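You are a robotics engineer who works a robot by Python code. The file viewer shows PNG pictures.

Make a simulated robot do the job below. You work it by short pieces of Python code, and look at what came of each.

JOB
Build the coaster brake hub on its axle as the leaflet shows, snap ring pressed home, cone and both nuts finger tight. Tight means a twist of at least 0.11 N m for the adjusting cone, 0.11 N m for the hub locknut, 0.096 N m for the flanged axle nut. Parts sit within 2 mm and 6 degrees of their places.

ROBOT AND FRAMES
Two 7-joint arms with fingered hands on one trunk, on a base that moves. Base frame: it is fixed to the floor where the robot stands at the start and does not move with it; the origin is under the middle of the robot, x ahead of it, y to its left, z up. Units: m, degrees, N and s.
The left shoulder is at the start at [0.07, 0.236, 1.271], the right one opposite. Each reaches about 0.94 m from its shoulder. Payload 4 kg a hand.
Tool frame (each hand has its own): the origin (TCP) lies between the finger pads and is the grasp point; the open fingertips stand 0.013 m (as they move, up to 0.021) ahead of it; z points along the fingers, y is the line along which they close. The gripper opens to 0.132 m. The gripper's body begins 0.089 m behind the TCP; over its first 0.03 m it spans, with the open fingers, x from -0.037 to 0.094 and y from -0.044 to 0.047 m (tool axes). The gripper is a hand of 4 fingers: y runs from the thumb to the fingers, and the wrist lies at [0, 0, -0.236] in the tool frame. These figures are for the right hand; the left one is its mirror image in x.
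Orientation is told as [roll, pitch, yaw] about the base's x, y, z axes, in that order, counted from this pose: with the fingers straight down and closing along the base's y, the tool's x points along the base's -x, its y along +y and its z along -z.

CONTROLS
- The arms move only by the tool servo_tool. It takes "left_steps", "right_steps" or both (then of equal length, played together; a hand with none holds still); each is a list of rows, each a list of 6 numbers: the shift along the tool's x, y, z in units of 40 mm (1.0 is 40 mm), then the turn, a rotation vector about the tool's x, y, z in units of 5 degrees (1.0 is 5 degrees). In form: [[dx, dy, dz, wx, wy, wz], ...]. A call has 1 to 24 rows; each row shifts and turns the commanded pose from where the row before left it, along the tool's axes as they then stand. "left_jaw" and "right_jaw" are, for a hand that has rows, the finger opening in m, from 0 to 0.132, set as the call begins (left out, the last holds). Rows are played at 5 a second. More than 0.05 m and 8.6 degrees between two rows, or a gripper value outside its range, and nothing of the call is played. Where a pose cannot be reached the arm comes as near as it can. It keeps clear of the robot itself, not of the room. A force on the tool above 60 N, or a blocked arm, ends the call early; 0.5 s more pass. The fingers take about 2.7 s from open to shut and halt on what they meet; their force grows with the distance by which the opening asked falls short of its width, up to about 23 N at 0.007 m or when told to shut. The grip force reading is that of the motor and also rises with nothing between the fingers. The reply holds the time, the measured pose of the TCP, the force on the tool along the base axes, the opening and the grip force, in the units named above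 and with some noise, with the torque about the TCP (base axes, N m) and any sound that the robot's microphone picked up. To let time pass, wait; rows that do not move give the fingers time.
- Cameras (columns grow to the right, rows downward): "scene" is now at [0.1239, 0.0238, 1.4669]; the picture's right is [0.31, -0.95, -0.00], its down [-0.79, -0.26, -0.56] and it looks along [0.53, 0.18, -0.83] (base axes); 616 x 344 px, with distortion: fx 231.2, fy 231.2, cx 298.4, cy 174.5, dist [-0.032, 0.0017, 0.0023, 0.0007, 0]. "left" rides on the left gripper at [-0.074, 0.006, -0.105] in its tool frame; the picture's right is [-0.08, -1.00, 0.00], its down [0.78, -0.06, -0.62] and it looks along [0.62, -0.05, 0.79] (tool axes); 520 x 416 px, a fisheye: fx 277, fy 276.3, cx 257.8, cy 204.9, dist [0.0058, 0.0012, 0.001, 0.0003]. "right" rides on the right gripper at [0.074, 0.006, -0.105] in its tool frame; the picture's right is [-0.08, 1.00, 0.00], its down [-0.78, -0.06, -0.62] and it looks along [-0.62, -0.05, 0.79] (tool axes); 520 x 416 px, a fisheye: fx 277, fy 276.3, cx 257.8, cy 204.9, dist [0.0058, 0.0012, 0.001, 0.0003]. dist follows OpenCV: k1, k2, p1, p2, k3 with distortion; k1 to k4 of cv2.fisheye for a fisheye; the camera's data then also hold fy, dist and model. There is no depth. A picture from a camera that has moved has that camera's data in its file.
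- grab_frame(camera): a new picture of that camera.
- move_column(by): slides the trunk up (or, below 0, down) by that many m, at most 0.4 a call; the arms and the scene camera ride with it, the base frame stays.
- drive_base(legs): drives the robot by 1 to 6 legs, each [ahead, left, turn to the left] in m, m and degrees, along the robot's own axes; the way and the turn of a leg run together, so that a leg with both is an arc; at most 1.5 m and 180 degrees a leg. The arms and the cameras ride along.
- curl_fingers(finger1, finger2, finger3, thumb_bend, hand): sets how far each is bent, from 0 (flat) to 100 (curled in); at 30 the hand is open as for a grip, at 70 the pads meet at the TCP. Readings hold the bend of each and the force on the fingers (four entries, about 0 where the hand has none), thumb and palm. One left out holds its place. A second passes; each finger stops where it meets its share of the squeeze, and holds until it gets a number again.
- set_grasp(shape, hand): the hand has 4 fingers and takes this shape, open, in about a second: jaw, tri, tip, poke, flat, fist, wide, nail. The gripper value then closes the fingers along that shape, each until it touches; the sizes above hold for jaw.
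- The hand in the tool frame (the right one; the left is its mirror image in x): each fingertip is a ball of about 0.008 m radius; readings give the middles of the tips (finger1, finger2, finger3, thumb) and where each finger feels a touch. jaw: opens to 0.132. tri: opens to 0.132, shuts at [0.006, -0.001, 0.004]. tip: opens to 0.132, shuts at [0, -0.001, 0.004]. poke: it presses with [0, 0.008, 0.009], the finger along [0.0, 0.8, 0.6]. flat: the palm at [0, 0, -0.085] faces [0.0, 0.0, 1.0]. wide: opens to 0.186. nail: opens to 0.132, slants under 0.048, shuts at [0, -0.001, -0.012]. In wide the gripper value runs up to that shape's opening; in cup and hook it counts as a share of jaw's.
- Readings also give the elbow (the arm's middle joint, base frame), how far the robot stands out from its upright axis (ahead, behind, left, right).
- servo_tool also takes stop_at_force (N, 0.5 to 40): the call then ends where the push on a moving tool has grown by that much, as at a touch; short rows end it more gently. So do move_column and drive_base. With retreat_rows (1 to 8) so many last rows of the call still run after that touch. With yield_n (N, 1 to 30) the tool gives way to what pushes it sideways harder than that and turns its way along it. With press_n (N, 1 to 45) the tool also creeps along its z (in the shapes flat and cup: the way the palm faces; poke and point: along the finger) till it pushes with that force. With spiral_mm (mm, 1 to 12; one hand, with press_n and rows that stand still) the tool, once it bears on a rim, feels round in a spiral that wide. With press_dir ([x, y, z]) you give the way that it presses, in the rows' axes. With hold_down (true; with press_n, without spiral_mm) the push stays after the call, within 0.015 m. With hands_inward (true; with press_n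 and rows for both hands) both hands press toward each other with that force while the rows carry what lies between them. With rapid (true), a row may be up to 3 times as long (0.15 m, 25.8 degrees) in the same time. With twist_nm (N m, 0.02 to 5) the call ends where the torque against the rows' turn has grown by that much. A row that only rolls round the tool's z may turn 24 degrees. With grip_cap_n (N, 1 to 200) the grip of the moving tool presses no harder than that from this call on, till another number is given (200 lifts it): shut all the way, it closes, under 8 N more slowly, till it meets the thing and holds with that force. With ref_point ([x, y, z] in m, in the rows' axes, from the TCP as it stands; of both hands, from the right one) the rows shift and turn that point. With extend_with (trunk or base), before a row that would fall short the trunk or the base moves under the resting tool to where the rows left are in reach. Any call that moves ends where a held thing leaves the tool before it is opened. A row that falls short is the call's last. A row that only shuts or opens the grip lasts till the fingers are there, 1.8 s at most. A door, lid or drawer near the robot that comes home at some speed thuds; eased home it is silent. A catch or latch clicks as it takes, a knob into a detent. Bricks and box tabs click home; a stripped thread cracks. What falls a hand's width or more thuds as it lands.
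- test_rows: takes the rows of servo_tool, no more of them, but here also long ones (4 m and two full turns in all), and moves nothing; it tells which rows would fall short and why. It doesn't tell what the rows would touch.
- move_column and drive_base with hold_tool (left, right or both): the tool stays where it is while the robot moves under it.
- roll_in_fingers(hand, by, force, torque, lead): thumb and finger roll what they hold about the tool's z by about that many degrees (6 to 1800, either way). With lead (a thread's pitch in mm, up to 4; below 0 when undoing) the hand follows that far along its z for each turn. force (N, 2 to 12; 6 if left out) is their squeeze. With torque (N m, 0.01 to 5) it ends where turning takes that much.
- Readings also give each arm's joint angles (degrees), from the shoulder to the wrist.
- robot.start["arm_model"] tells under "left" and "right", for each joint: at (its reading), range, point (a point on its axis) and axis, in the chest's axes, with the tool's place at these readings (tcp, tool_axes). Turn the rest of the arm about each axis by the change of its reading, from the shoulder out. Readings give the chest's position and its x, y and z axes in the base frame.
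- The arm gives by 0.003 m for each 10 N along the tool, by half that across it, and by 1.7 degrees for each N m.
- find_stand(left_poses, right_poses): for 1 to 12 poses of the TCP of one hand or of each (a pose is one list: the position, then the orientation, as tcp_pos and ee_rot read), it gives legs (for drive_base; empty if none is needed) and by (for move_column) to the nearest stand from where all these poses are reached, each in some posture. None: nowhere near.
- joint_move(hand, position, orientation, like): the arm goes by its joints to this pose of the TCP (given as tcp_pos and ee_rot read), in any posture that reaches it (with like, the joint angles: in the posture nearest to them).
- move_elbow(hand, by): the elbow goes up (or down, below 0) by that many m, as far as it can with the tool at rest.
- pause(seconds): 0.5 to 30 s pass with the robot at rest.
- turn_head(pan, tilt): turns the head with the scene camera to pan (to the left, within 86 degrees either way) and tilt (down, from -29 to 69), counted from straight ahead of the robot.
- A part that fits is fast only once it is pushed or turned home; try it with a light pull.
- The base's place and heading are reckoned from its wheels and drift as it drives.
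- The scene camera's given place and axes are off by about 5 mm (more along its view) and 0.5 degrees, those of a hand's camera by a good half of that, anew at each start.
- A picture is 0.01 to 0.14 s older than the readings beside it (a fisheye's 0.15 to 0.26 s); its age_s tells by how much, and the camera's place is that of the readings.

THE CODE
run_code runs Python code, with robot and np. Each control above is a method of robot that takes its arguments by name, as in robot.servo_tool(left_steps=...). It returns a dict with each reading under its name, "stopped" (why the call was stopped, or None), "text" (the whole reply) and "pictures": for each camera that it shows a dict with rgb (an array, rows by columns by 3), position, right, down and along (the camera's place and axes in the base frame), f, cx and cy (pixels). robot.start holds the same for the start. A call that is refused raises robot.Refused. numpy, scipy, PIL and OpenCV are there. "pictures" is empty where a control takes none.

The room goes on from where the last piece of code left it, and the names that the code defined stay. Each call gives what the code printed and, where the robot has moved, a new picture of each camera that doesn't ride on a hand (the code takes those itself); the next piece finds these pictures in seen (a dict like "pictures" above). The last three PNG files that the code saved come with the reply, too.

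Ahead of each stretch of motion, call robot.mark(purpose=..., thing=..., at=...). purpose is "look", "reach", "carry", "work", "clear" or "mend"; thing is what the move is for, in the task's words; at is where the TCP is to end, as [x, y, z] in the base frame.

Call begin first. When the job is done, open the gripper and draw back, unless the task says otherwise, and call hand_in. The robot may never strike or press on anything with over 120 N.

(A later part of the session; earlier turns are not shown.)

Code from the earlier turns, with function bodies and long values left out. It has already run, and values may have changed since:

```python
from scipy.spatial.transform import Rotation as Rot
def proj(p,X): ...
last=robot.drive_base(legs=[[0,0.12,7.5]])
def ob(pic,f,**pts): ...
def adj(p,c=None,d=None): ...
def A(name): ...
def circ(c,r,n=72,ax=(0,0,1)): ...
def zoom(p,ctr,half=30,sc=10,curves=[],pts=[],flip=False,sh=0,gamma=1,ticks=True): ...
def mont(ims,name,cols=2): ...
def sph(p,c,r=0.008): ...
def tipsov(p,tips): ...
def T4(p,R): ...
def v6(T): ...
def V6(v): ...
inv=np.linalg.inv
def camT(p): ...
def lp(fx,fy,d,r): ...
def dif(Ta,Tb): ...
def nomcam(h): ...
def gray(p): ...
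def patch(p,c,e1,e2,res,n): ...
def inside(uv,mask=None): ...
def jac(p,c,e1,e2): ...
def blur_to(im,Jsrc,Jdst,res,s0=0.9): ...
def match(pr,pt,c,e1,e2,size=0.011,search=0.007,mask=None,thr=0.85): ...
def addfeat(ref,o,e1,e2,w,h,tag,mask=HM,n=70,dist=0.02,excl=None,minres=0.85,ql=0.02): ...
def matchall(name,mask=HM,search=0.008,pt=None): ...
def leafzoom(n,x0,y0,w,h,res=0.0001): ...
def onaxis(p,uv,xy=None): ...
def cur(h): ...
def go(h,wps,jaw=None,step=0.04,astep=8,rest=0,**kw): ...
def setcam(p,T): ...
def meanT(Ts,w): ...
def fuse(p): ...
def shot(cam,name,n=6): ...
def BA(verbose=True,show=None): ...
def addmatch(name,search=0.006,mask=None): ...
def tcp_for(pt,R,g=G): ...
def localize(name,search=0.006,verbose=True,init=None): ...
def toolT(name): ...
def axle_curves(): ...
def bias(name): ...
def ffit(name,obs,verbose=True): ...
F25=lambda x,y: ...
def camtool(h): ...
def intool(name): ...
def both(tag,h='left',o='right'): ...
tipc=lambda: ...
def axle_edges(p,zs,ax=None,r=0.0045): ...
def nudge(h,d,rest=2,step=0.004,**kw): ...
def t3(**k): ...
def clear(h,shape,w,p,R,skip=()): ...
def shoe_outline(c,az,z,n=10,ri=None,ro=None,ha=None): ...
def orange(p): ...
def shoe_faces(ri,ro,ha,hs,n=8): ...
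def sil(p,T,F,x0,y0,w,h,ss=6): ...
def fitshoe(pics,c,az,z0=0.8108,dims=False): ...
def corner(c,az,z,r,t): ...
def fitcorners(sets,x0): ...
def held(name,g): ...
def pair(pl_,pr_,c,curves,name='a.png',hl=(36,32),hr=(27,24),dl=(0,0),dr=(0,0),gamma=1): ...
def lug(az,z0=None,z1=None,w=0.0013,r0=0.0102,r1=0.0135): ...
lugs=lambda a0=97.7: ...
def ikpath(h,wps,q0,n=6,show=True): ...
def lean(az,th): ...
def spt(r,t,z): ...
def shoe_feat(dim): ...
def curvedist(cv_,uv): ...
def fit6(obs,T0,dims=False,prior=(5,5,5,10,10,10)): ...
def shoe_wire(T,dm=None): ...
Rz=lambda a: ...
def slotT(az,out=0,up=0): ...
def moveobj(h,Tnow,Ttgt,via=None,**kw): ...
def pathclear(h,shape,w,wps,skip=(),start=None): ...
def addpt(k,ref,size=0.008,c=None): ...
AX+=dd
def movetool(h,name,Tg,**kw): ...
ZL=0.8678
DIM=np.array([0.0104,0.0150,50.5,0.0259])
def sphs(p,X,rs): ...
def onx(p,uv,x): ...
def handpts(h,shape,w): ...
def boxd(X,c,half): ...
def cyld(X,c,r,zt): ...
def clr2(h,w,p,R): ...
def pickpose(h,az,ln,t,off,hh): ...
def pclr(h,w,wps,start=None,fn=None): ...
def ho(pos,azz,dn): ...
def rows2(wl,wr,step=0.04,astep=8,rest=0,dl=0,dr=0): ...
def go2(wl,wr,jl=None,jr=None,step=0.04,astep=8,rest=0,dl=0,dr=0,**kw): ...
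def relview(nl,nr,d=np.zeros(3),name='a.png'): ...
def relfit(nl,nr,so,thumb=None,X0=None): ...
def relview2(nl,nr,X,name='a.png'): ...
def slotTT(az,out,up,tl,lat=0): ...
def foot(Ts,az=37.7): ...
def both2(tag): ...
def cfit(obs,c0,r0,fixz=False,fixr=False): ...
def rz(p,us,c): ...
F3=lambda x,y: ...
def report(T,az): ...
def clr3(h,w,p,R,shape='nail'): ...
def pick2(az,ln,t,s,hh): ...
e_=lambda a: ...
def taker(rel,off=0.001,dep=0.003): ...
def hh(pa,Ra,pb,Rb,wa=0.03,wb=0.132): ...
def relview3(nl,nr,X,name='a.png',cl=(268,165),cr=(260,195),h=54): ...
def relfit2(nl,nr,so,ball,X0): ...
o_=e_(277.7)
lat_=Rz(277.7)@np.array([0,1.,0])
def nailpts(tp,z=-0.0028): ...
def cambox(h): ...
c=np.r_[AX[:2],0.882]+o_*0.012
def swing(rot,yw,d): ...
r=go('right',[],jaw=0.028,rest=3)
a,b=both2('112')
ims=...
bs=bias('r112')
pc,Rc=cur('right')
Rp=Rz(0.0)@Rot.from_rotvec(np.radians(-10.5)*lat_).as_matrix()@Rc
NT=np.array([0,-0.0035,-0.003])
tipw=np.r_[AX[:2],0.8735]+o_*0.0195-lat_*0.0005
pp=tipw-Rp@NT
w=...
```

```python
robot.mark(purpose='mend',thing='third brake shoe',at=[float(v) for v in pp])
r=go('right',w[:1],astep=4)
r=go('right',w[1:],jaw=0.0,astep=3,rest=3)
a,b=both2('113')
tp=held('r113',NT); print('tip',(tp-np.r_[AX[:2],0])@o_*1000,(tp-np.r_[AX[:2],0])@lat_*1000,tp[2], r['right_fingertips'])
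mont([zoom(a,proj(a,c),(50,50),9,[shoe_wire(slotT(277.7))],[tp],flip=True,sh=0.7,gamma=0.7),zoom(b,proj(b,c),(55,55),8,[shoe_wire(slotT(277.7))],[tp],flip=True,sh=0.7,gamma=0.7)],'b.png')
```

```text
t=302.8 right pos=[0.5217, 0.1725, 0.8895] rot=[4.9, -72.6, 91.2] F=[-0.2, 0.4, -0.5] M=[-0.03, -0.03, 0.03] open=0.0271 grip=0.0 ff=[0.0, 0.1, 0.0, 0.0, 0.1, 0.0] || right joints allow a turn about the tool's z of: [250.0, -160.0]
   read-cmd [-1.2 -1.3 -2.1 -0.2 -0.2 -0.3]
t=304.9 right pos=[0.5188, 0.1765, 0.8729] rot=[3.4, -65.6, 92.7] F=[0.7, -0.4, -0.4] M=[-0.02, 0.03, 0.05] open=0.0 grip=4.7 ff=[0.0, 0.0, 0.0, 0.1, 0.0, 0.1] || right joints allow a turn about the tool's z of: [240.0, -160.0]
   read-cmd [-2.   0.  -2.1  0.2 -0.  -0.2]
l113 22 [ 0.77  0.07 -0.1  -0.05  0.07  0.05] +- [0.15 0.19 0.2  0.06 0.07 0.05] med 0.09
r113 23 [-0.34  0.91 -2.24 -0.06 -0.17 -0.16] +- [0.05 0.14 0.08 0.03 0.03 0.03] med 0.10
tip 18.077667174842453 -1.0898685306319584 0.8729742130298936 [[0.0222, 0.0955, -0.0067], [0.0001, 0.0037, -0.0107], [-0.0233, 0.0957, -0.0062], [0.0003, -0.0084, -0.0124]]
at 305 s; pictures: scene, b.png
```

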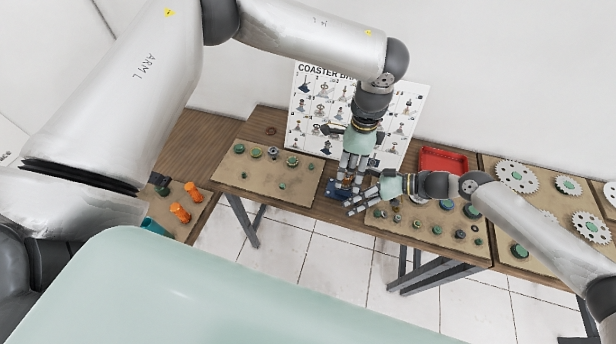

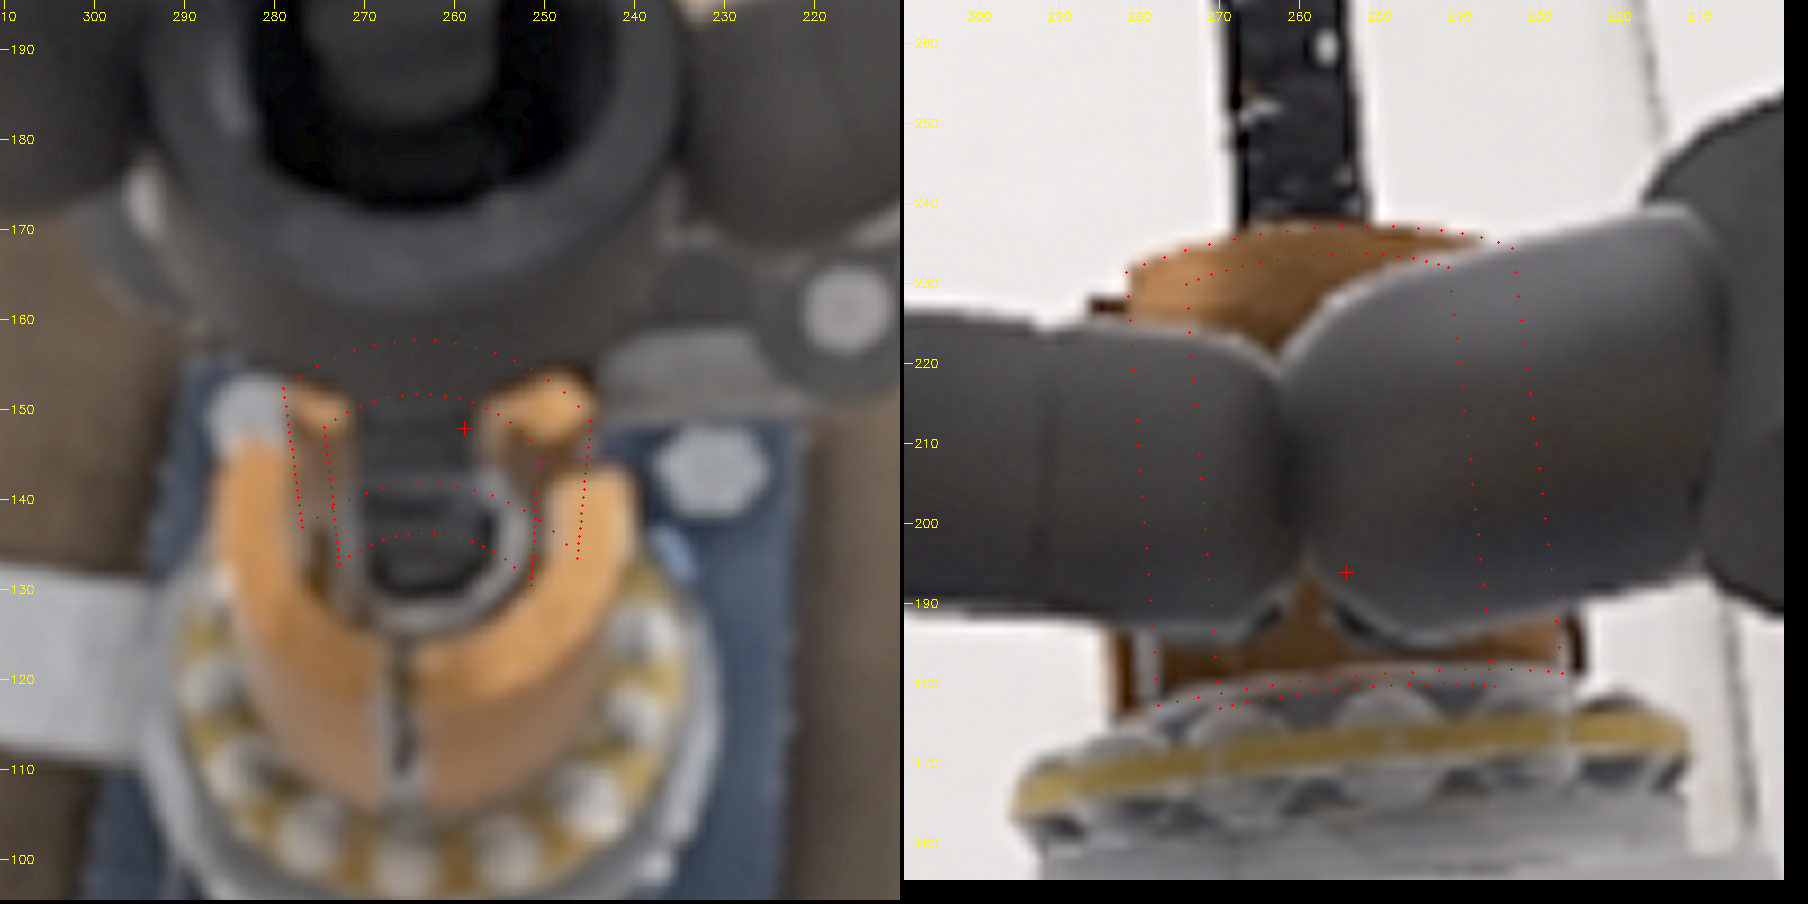

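```python
pc,Rc=cur('right')
tg=pc-o_*0.0046+lat_*0.0008
robot.mark(purpose='mend',thing='third brake shoe',at=[float(v) for v in tg])
r=go('right',[(tg,Rc,0.0004)],rest=2,stop_at_force=1.5)
print(r['stopped'],r.get('right_touch'),r.get('right_mean force'))
a,b=both2('114')
tp=held('r114',NT); print('tip',(tp-np.r_[AX[:2],0])@o_*1000,(tp-np.r_[AX[:2],0])@lat_*1000,tp[2], r['right_fingertips'])
mont([zoom(A(n),(262,135),(30,30),15,[shoe_wire(slotT(az)) for az in (277.7,)],flip=True,sh=0.7,gamma=0.6) for n in ('l113','l114')],'a.png')
mont([zoom(b,proj(b,c),(55,55),8,[shoe_wire(slotT(277.7))],[tp],flip=True,sh=0.7,gamma=0.7)],'b.png',1)
```

```text
t=307.8 right pos=[0.5216, 0.1794, 0.8733] rot=[3.4, -65.6, 92.7] F=[0.4, -0.3, 0.1] M=[-0.04, 0.02, 0.02] open=0.0 grip=5.5 ff=[0.0, 0.0, 0.0, 0.0, 0.1, 0.1] || right joints allow a turn about the tool's z of: [240.0, -160.0]
   read-cmd [ 0.6 -1.7 -1.7  0.2 -0.  -0.2]
None None [0.96, -0.92, 0.22]
l114 22 [ 0.75  0.06 -0.14 -0.04  0.06  0.05] +- [0.15 0.19 0.2  0.06 0.07 0.05] med 0.08
r114 23 [ 0.07 -0.59 -0.88 -0.07 -0.18 -0.18] +- [0.05 0.13 0.07 0.03 0.03 0.03] med 0.10
tip 15.935940614017104 0.8807609103612594 0.8746188642824101 [[0.0236, 0.0826, 0.0025], [0.0001, 0.0037, -0.0107], [-0.0234, 0.0823, 0.0022], [0.0003, -0.0084, -0.0124]]
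at 308 s; pictures: scene, a.png, b.png
```

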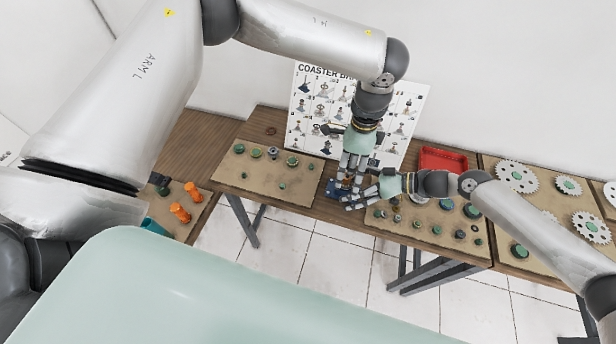

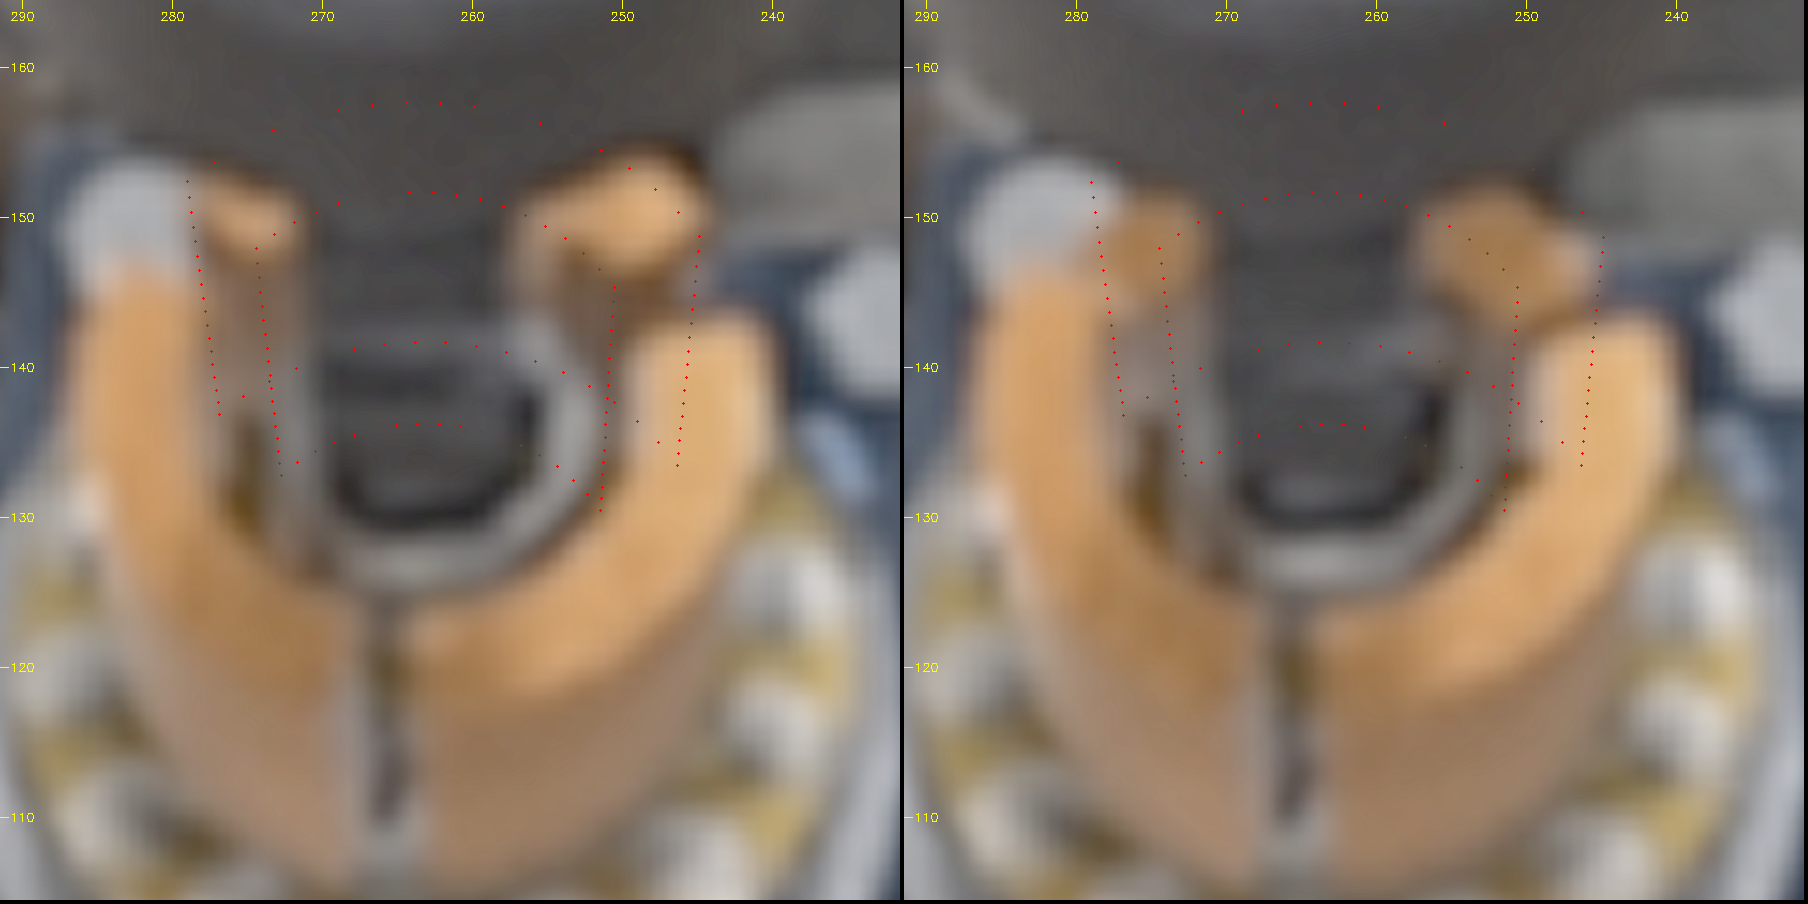

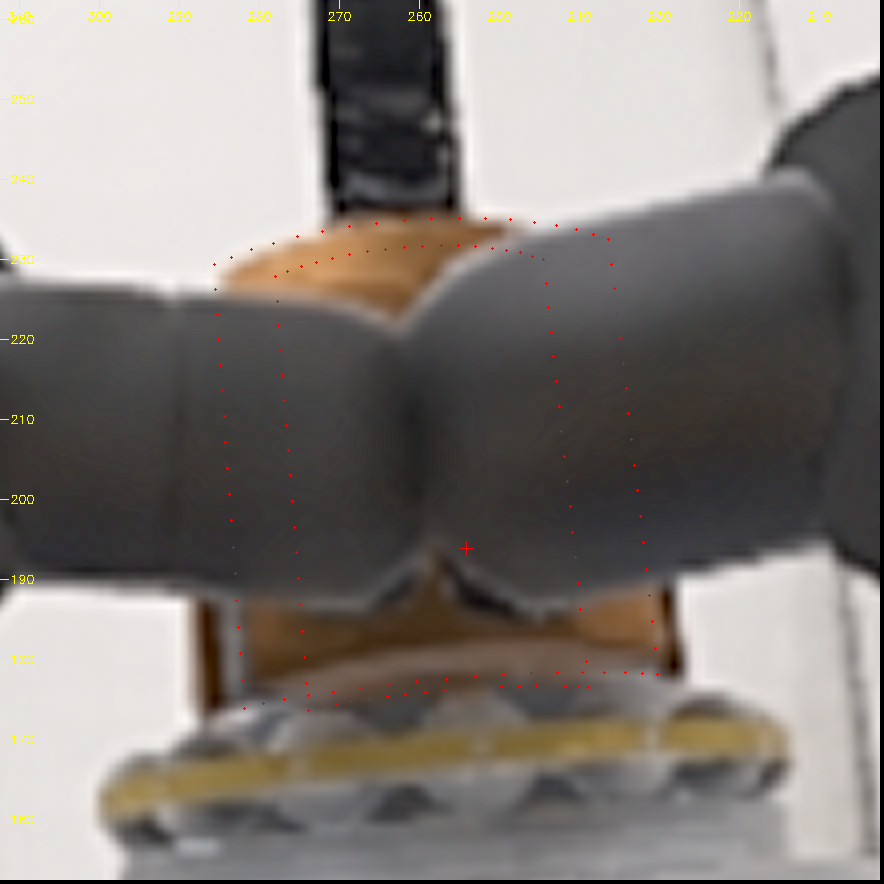

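```python
ims=[zoom(A(n),(255,182),(36,12),24,[],flip=True,sh=0.7,gamma=0.6) for n in ('r113','r114')]+[zoom(A(n),(255,232),(36,10),24,[],flip=True,sh=0.7,gamma=0.6) for n in ('r113','r114')]
mont(ims,'a.png',1)
ims=[zoom(A(n),(262,144),(24,12),36,[],flip=True,sh=0.7,gamma=0.8) for n in ('l113','l114')]
mont(ims,'b.png',1)
print(A('r113')['position'],A('r114')['position'])
```

```text
[0.5279 0.0591 0.85  ] [0.5295 0.0614 0.8516]
at 308 s; pictures: b.png
```

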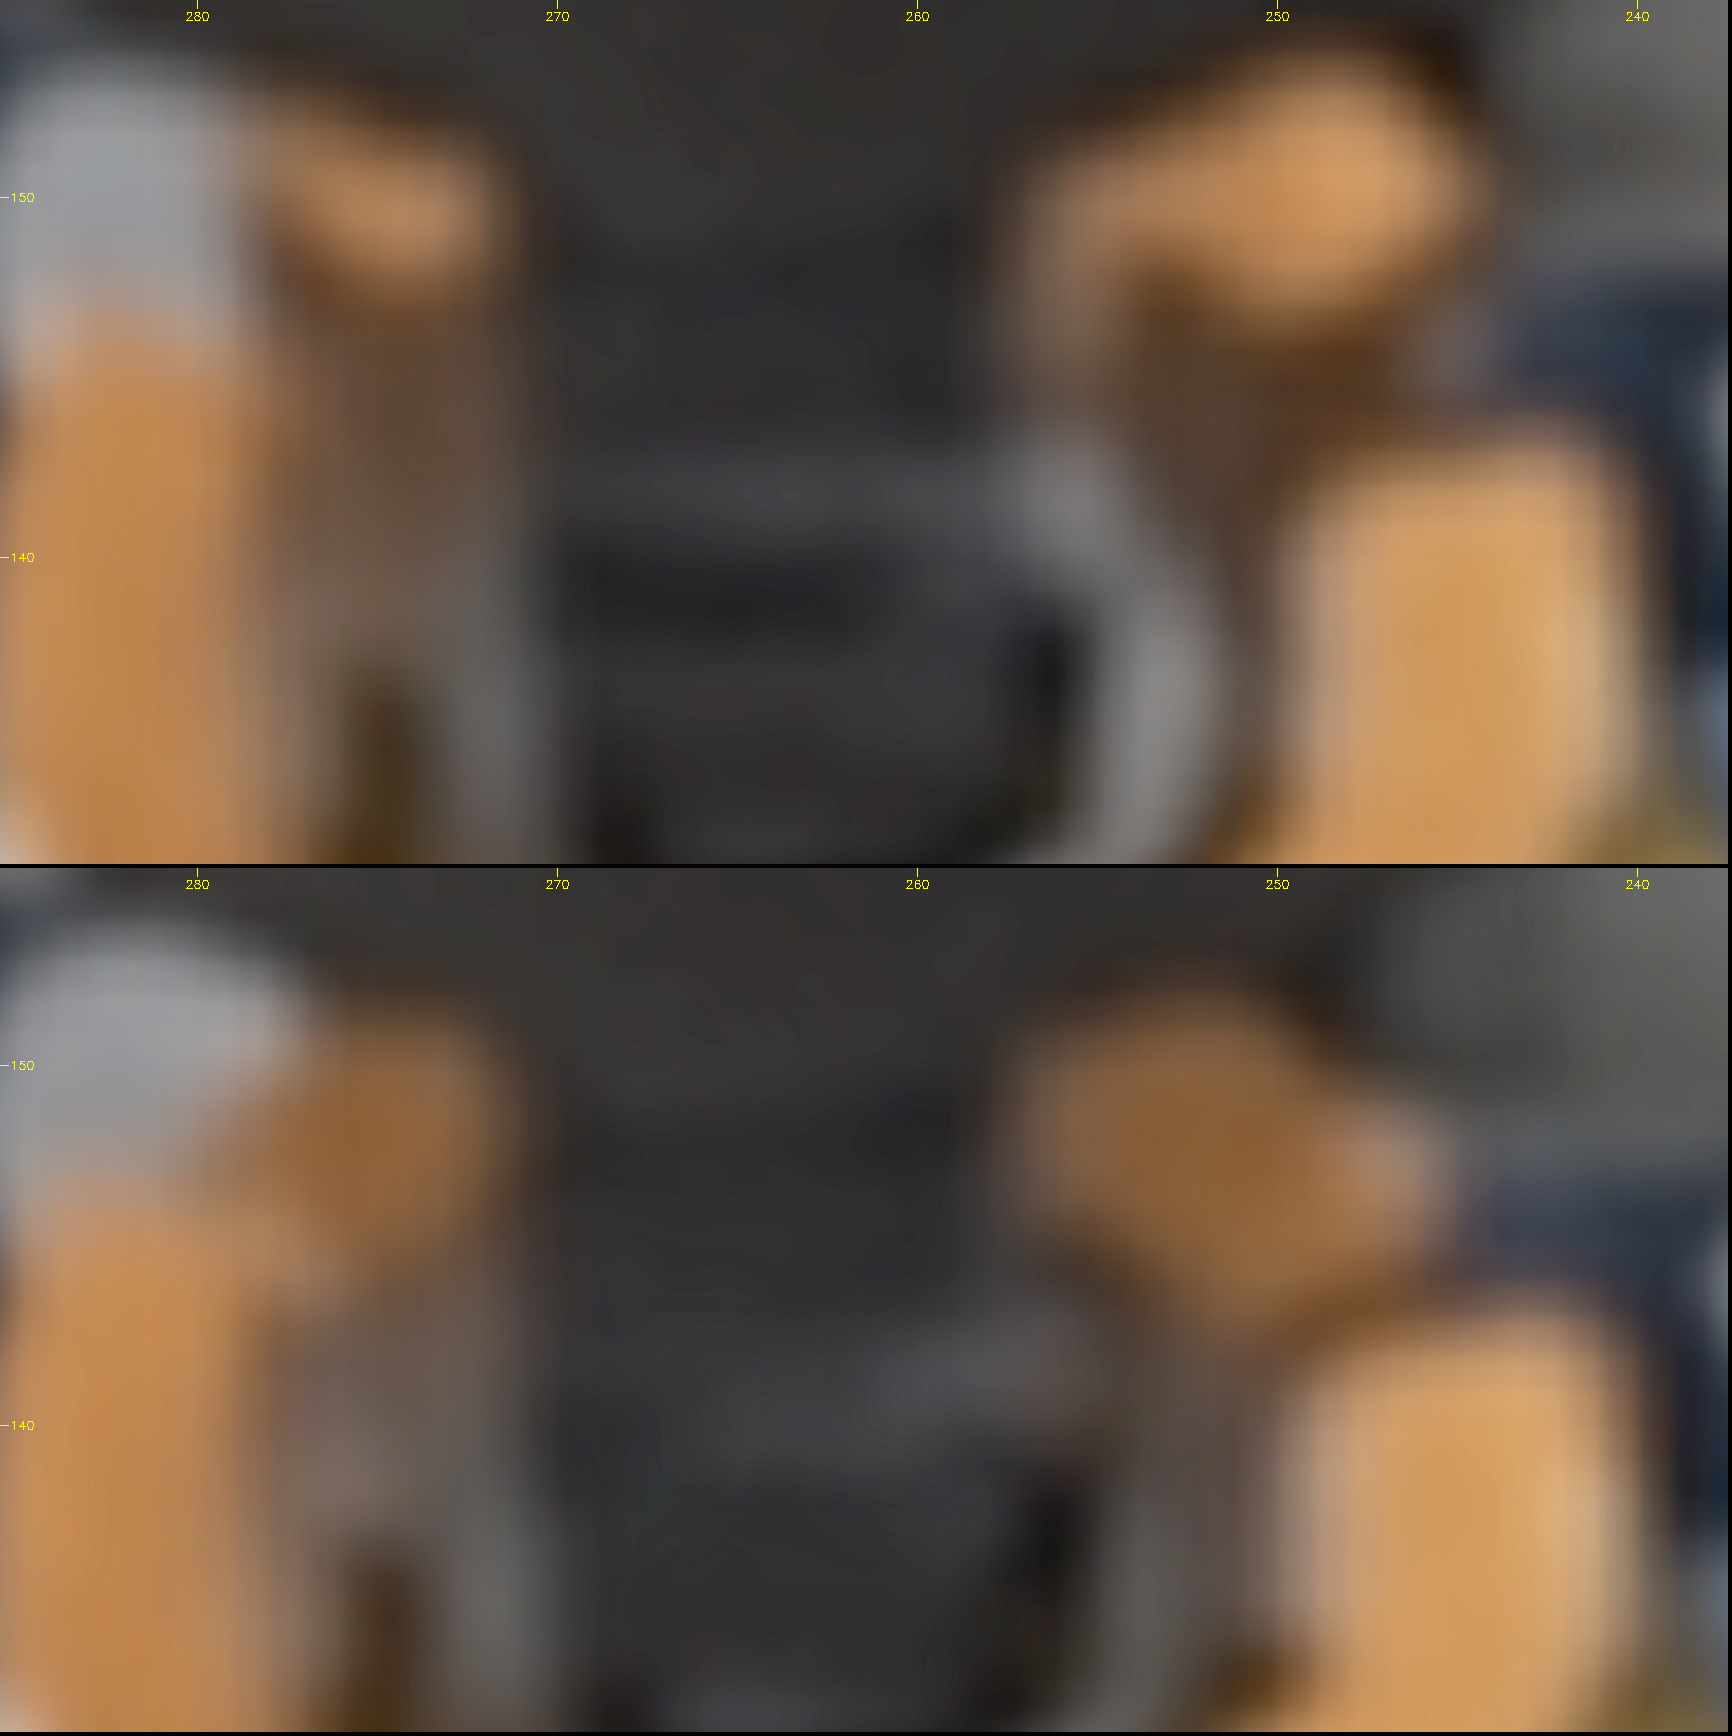

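```python
ims=[zoom(A(n),(255,181),(36,10),22,[],flip=True,sh=0.7,gamma=0.6) for n in ('r113','r114')]+[zoom(A(n),(255,232),(36,10),22,[],flip=True,sh=0.7,gamma=0.6) for n in ('r113','r114')]
mont(ims,'a.png',1)
```

```text
at 308 s; pictures: a.png
```

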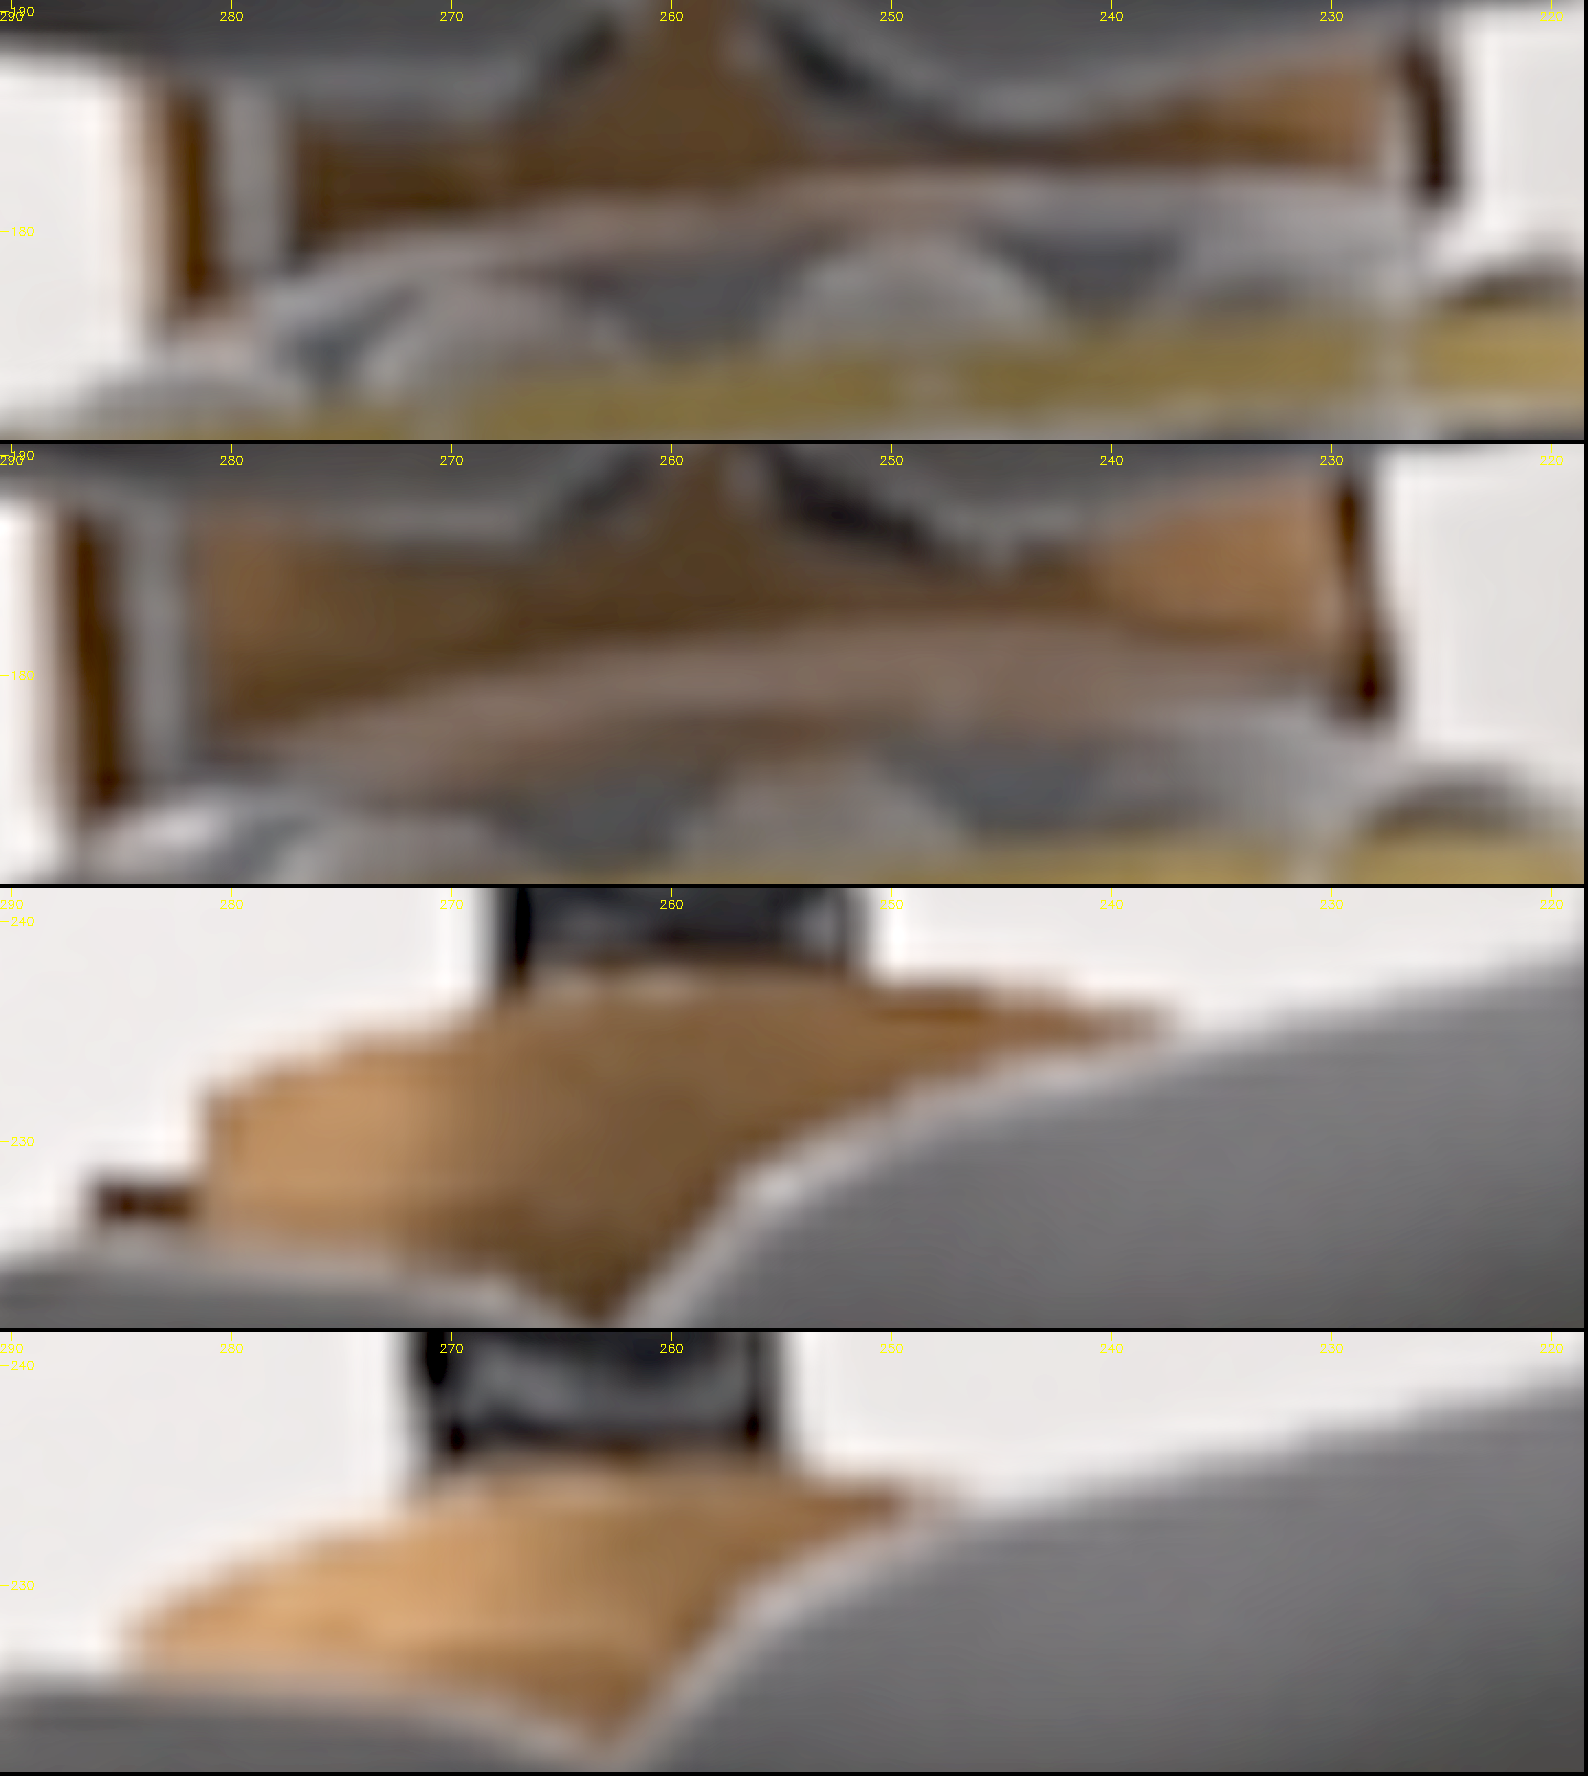

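```python
T0=slotT(277.7)
def sgn(p,uv,k):
    F=shoe_feat(DIM); d={s:np.linalg.norm(proj(p,F[k+s]@T0[:3,:3].T+T0[:3,3]).mean(0)[0]-uv[0]) for s in '+-'}; return k+min(d,key=d.get)
def ob(p,bo,to,vo,ti,tc):
    return [('bo',u) for u in bo]+[('to',u) for u in to]+[(sgn(p,u,'vo'),u) for u in vo]+[(sgn(p,u,'ti'),u) for u in ti]+[(sgn(p,u,'to'),u) for u in tc]
for tag,bo,to,vo,ti,tc in [('113',[(277,178.2),(270,180.2),(262,181.3),(250,182.6),(240,182.8),(232,182.5),(228,182.0)],[(281,231.5),(276,233.8),(270,235.3),(260,237.5),(250,237.2),(243,236.8)],[(277.3,182),(281.3,229),(227.5,185)],[(274.3,146.8),(249.8,146.3)],[(244.7,150)]),
 ('114',[(281,176.3),(275,178.3),(268,180.2),(260,181.6),(250,182.6),(243,182.5),(236,181.6),(230.5,180.3)],[(284.5,227.5),(280,230.8),(274,233),(263,235.8),(254,235.2),(249,234.5)],[(281.8,182),(230.2,185)],[(275,143.8),(250.3,142.8)],[(245.3,146)])]:
    pr_,pl_=A('r'+tag),A('l'+tag)
    T,_=fit6([(pr_,ob(pr_,bo,to,vo,[],[])),(pl_,ob(pl_,[],[],[],ti,tc))],T0)
    X_=inv(T0)@T
    print(tag,foot(T,277.7),'top',((X_@[0.011,0,0.026,1])[:3]-[0.011,0,0.026]).round(4)*1000,'inner corners z',[round((X_@np.r_[spt(0.0104,s*50.5,0),1])[2]*1000,1) for s in (1,-1)])
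```

```text
fit [ 1.1   0.22 -0.1   0.14 -4.72  5.21] rms px 0.25 sd [0.6  0.14 0.22 0.46 1.55 1.32]
113 [ 2.2  0.3 -0.1  0.1 -4.7  5.2] top [ 0.   0.1 -0.1] inner corners z [np.float64(-0.4), np.float64(-0.4)]
fit [  0.12   0.22   0.44   0.19 -11.39   2.85] rms px 0.32 sd [0.5  0.16 0.18 0.44 1.06 1.3 ]
114 [  2.7   0.3   0.7   0.2 -11.4   2.9] top [-2.4  0.1  0.2] inner corners z [np.float64(-0.2), np.float64(-0.2)]
at 308 s; pictures: none, as the robot has not moved
```

```python
def look_shoe(tag,prev):
    a,b=both2(tag)
    tp=held('r'+tag,NT); print('tip',((tp-np.r_[AX[:2],0])@o_*1000).round(2),((tp-np.r_[AX[:2],0])@lat_*1000).round(2),tp[2].round(4))
    cb=np.r_[AX[:2],ZL]+o_*0.012
    ims=[zoom(A('l'+n),(262,140),(30,16),15,[shoe_wire(slotT(277.7))],flip=True,sh=0.7,gamma=0.6) for n in (prev,tag)]
    ims+=[zoom(A('r'+n),proj(A('r'+n),cb)+[0,4],(37,20),12,[shoe_wire(slotT(277.7))],flip=True,sh=0.7,gamma=0.6) for n in (prev,tag)]
    mont(ims,'a.png')
pc,Rc=cur('right')
tg=pc+o_*0.0002+[0,0,-0.0013]
robot.mark(purpose='mend',thing='third brake shoe',at=[float(v) for v in tg])
r=go('right',[(tg,Rc,0.0003)],rest=2)
print(r['stopped'],r.get('right_touch'),r.get('right_mean force'))
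look_shoe('115','114')
```

```text
t=309.3 right pos=[0.521, 0.1794, 0.8714] rot=[3.5, -65.5, 92.6] F=[0.4, -1.0, 0.0] M=[-0.03, -0.01, -0.03] open=0.0 grip=4.7 ff=[0.0, 0.1, 0.0, 0.0, 0.0, 0.0] || right joints allow a turn about the tool's z of: [240.0, -160.0]
   read-cmd [-0.  -1.5 -2.3  0.1 -0.  -0.2]
None None [-0.09, -0.89, 0.29]
l115 22 [ 0.77  0.06 -0.22 -0.04  0.04  0.06] +- [0.15 0.2  0.2  0.06 0.07 0.05] med 0.08
r115 23 [ 0.39 -0.71 -1.77 -0.02 -0.18 -0.14] +- [0.05 0.13 0.07 0.03 0.03 0.03] med 0.10
tip 16.21 1.06 0.8722
at 309 s; pictures: scene, a.png
```

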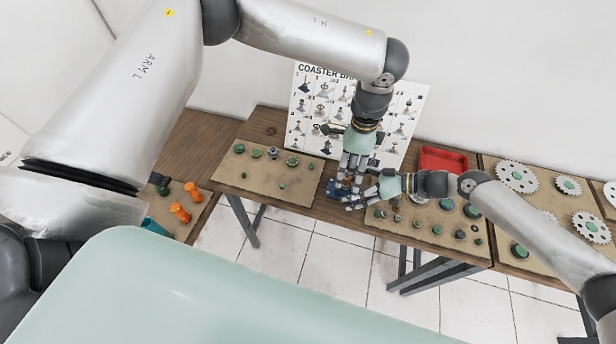

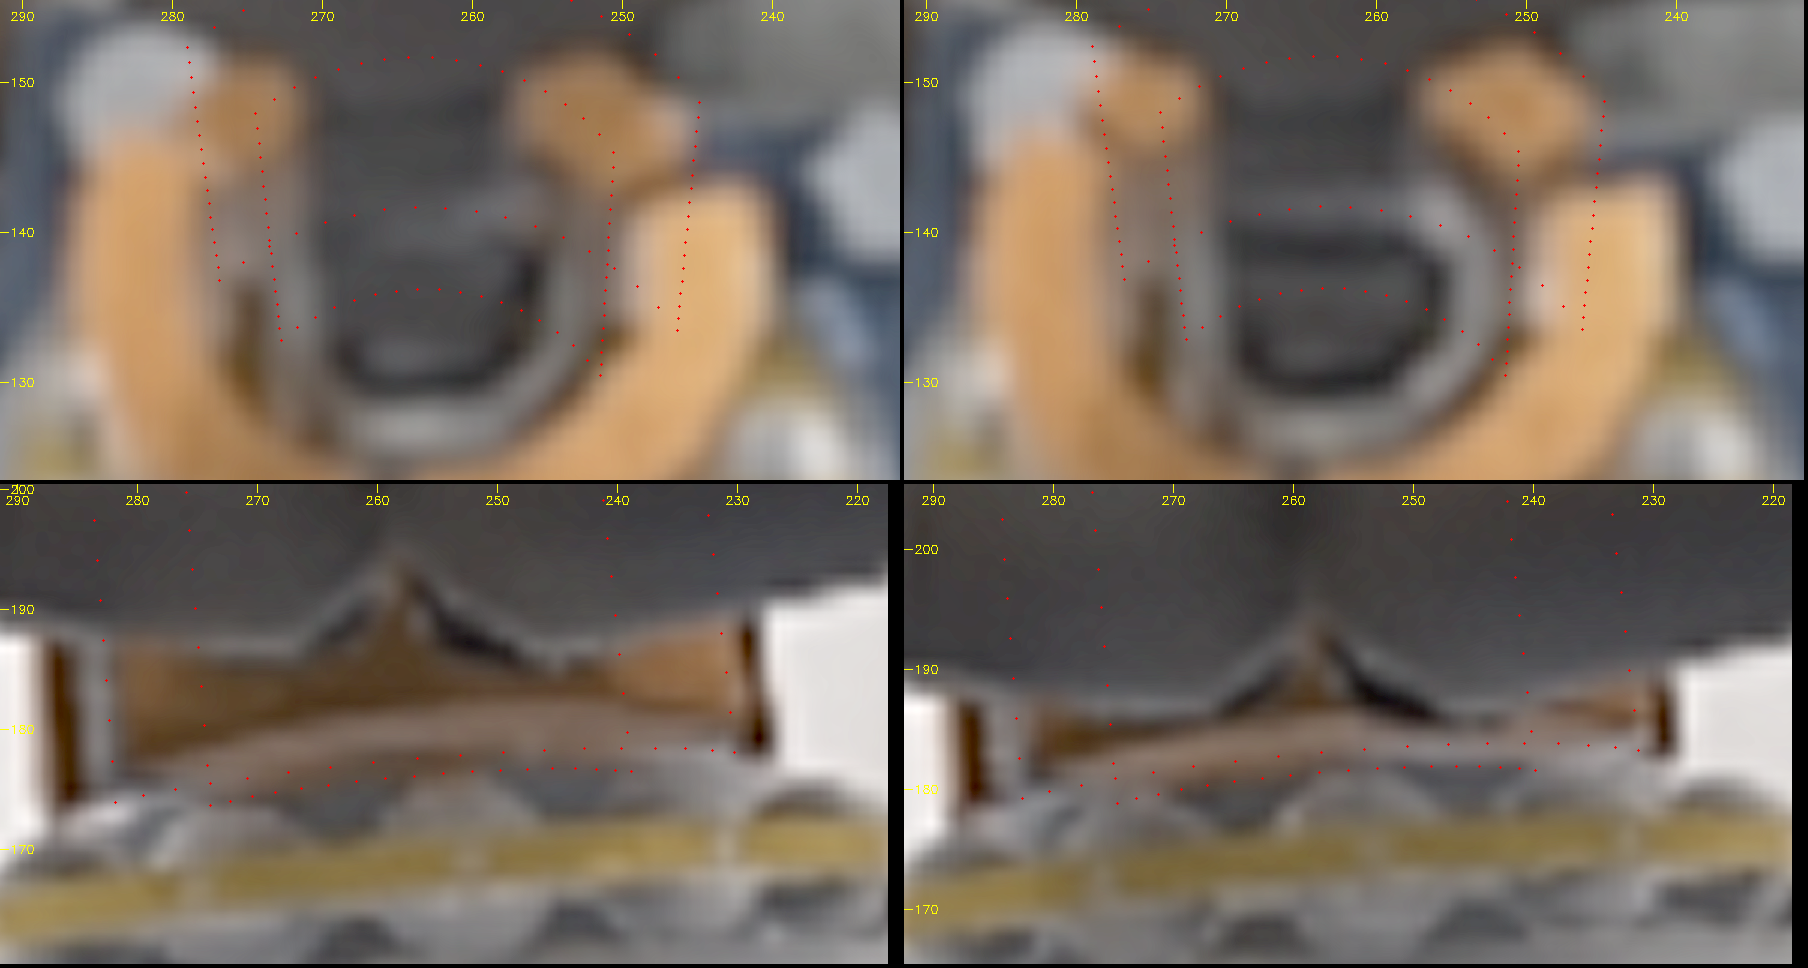

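```python
pc,Rc=cur('right')
tg=pc+o_*0.0006+[0,0,0.0001]
robot.mark(purpose='mend',thing='third brake shoe',at=[float(v) for v in tg])
r=go('right',[(tg,Rc,0.0001)],rest=2)
print(r['stopped'],r.get('right_touch'),r.get('right_mean force'))
look_shoe('116','115')
```

```text
t=311.2 right pos=[0.5207, 0.1795, 0.8716] rot=[3.5, -65.5, 92.6] F=[0.0, -1.6, 0.0] M=[-0.01, 0.0, 0.0] open=0.0 grip=5.4 ff=[0.1, 0.0, 0.0, 0.0, 0.0, 0.0] || right joints allow a turn about the tool's z of: [240.0, -160.0]
   read-cmd [-0.4 -0.8 -2.2  0.1 -0.  -0.2]
None None [0.53, -1.7, 0.26]
l116 22 [ 0.74  0.04 -0.14 -0.04  0.06  0.05] +- [0.15 0.19 0.2  0.06 0.07 0.05] med 0.09
r116 23 [ 0.28 -0.29 -1.73 -0.02 -0.18 -0.16] +- [0.05 0.14 0.08 0.03 0.03 0.03] med 0.10
tip 16.08 0.88 0.8724
at 311 s; pictures: scene, a.png
```

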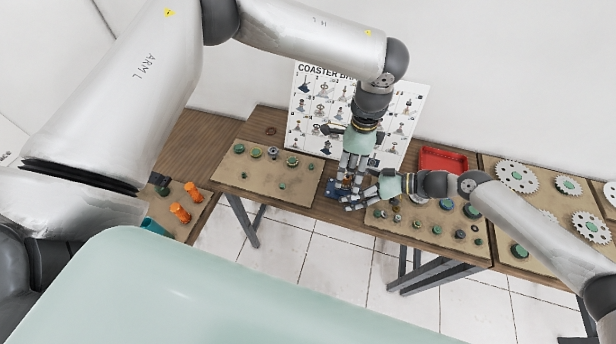

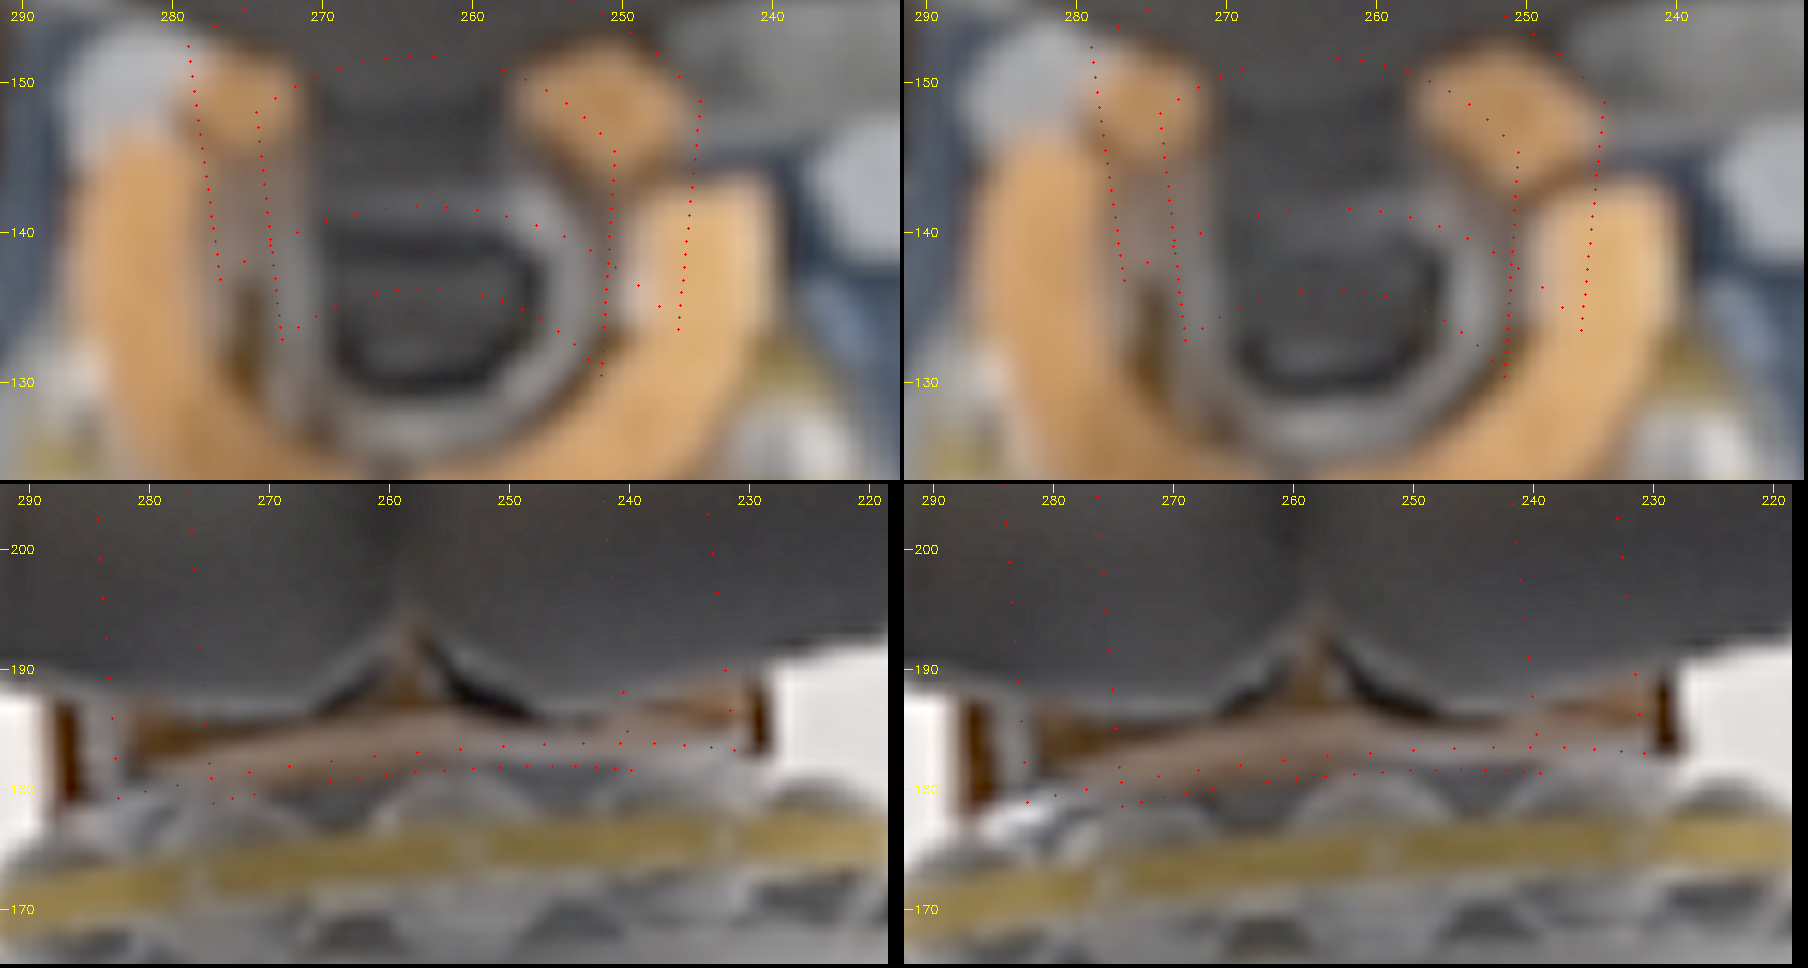

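```python
pc,Rc=cur('right')
tg=pc+o_*0.0008
robot.mark(purpose='mend',thing='third brake shoe',at=[float(v) for v in tg])
r=go('right',[(tg,Rc,0.0001)],rest=2)
print(r['stopped'],r.get('right_touch'),r.get('right_mean force'))
look_shoe('117','116')
```

```text
t=313.3 right pos=[0.5206, 0.1792, 0.8716] rot=[3.4, -65.6, 92.6] F=[1.1, -0.4, -0.4] M=[-0.01, -0.01, 0.03] open=0.0 grip=4.9 ff=[0.0, 0.1, 0.0, 0.0, 0.1, 0.1] || right joints allow a turn about the tool's z of: [240.0, -160.0]
   read-cmd [-0.6 -0.3 -2.2  0.2 -0.  -0.3]
None None [0.07, -0.26, -0.1]
l117 22 [ 0.74  0.04 -0.11 -0.04  0.06  0.06] +- [0.15 0.19 0.2  0.06 0.07 0.05] med 0.08
r117 23 [ 0.14 -0.06 -1.65 -0.07 -0.17 -0.1 ] +- [0.05 0.14 0.07 0.03 0.03 0.03] med 0.10
tip 16.42 0.71 0.8724
at 313 s; pictures: scene, a.png
```

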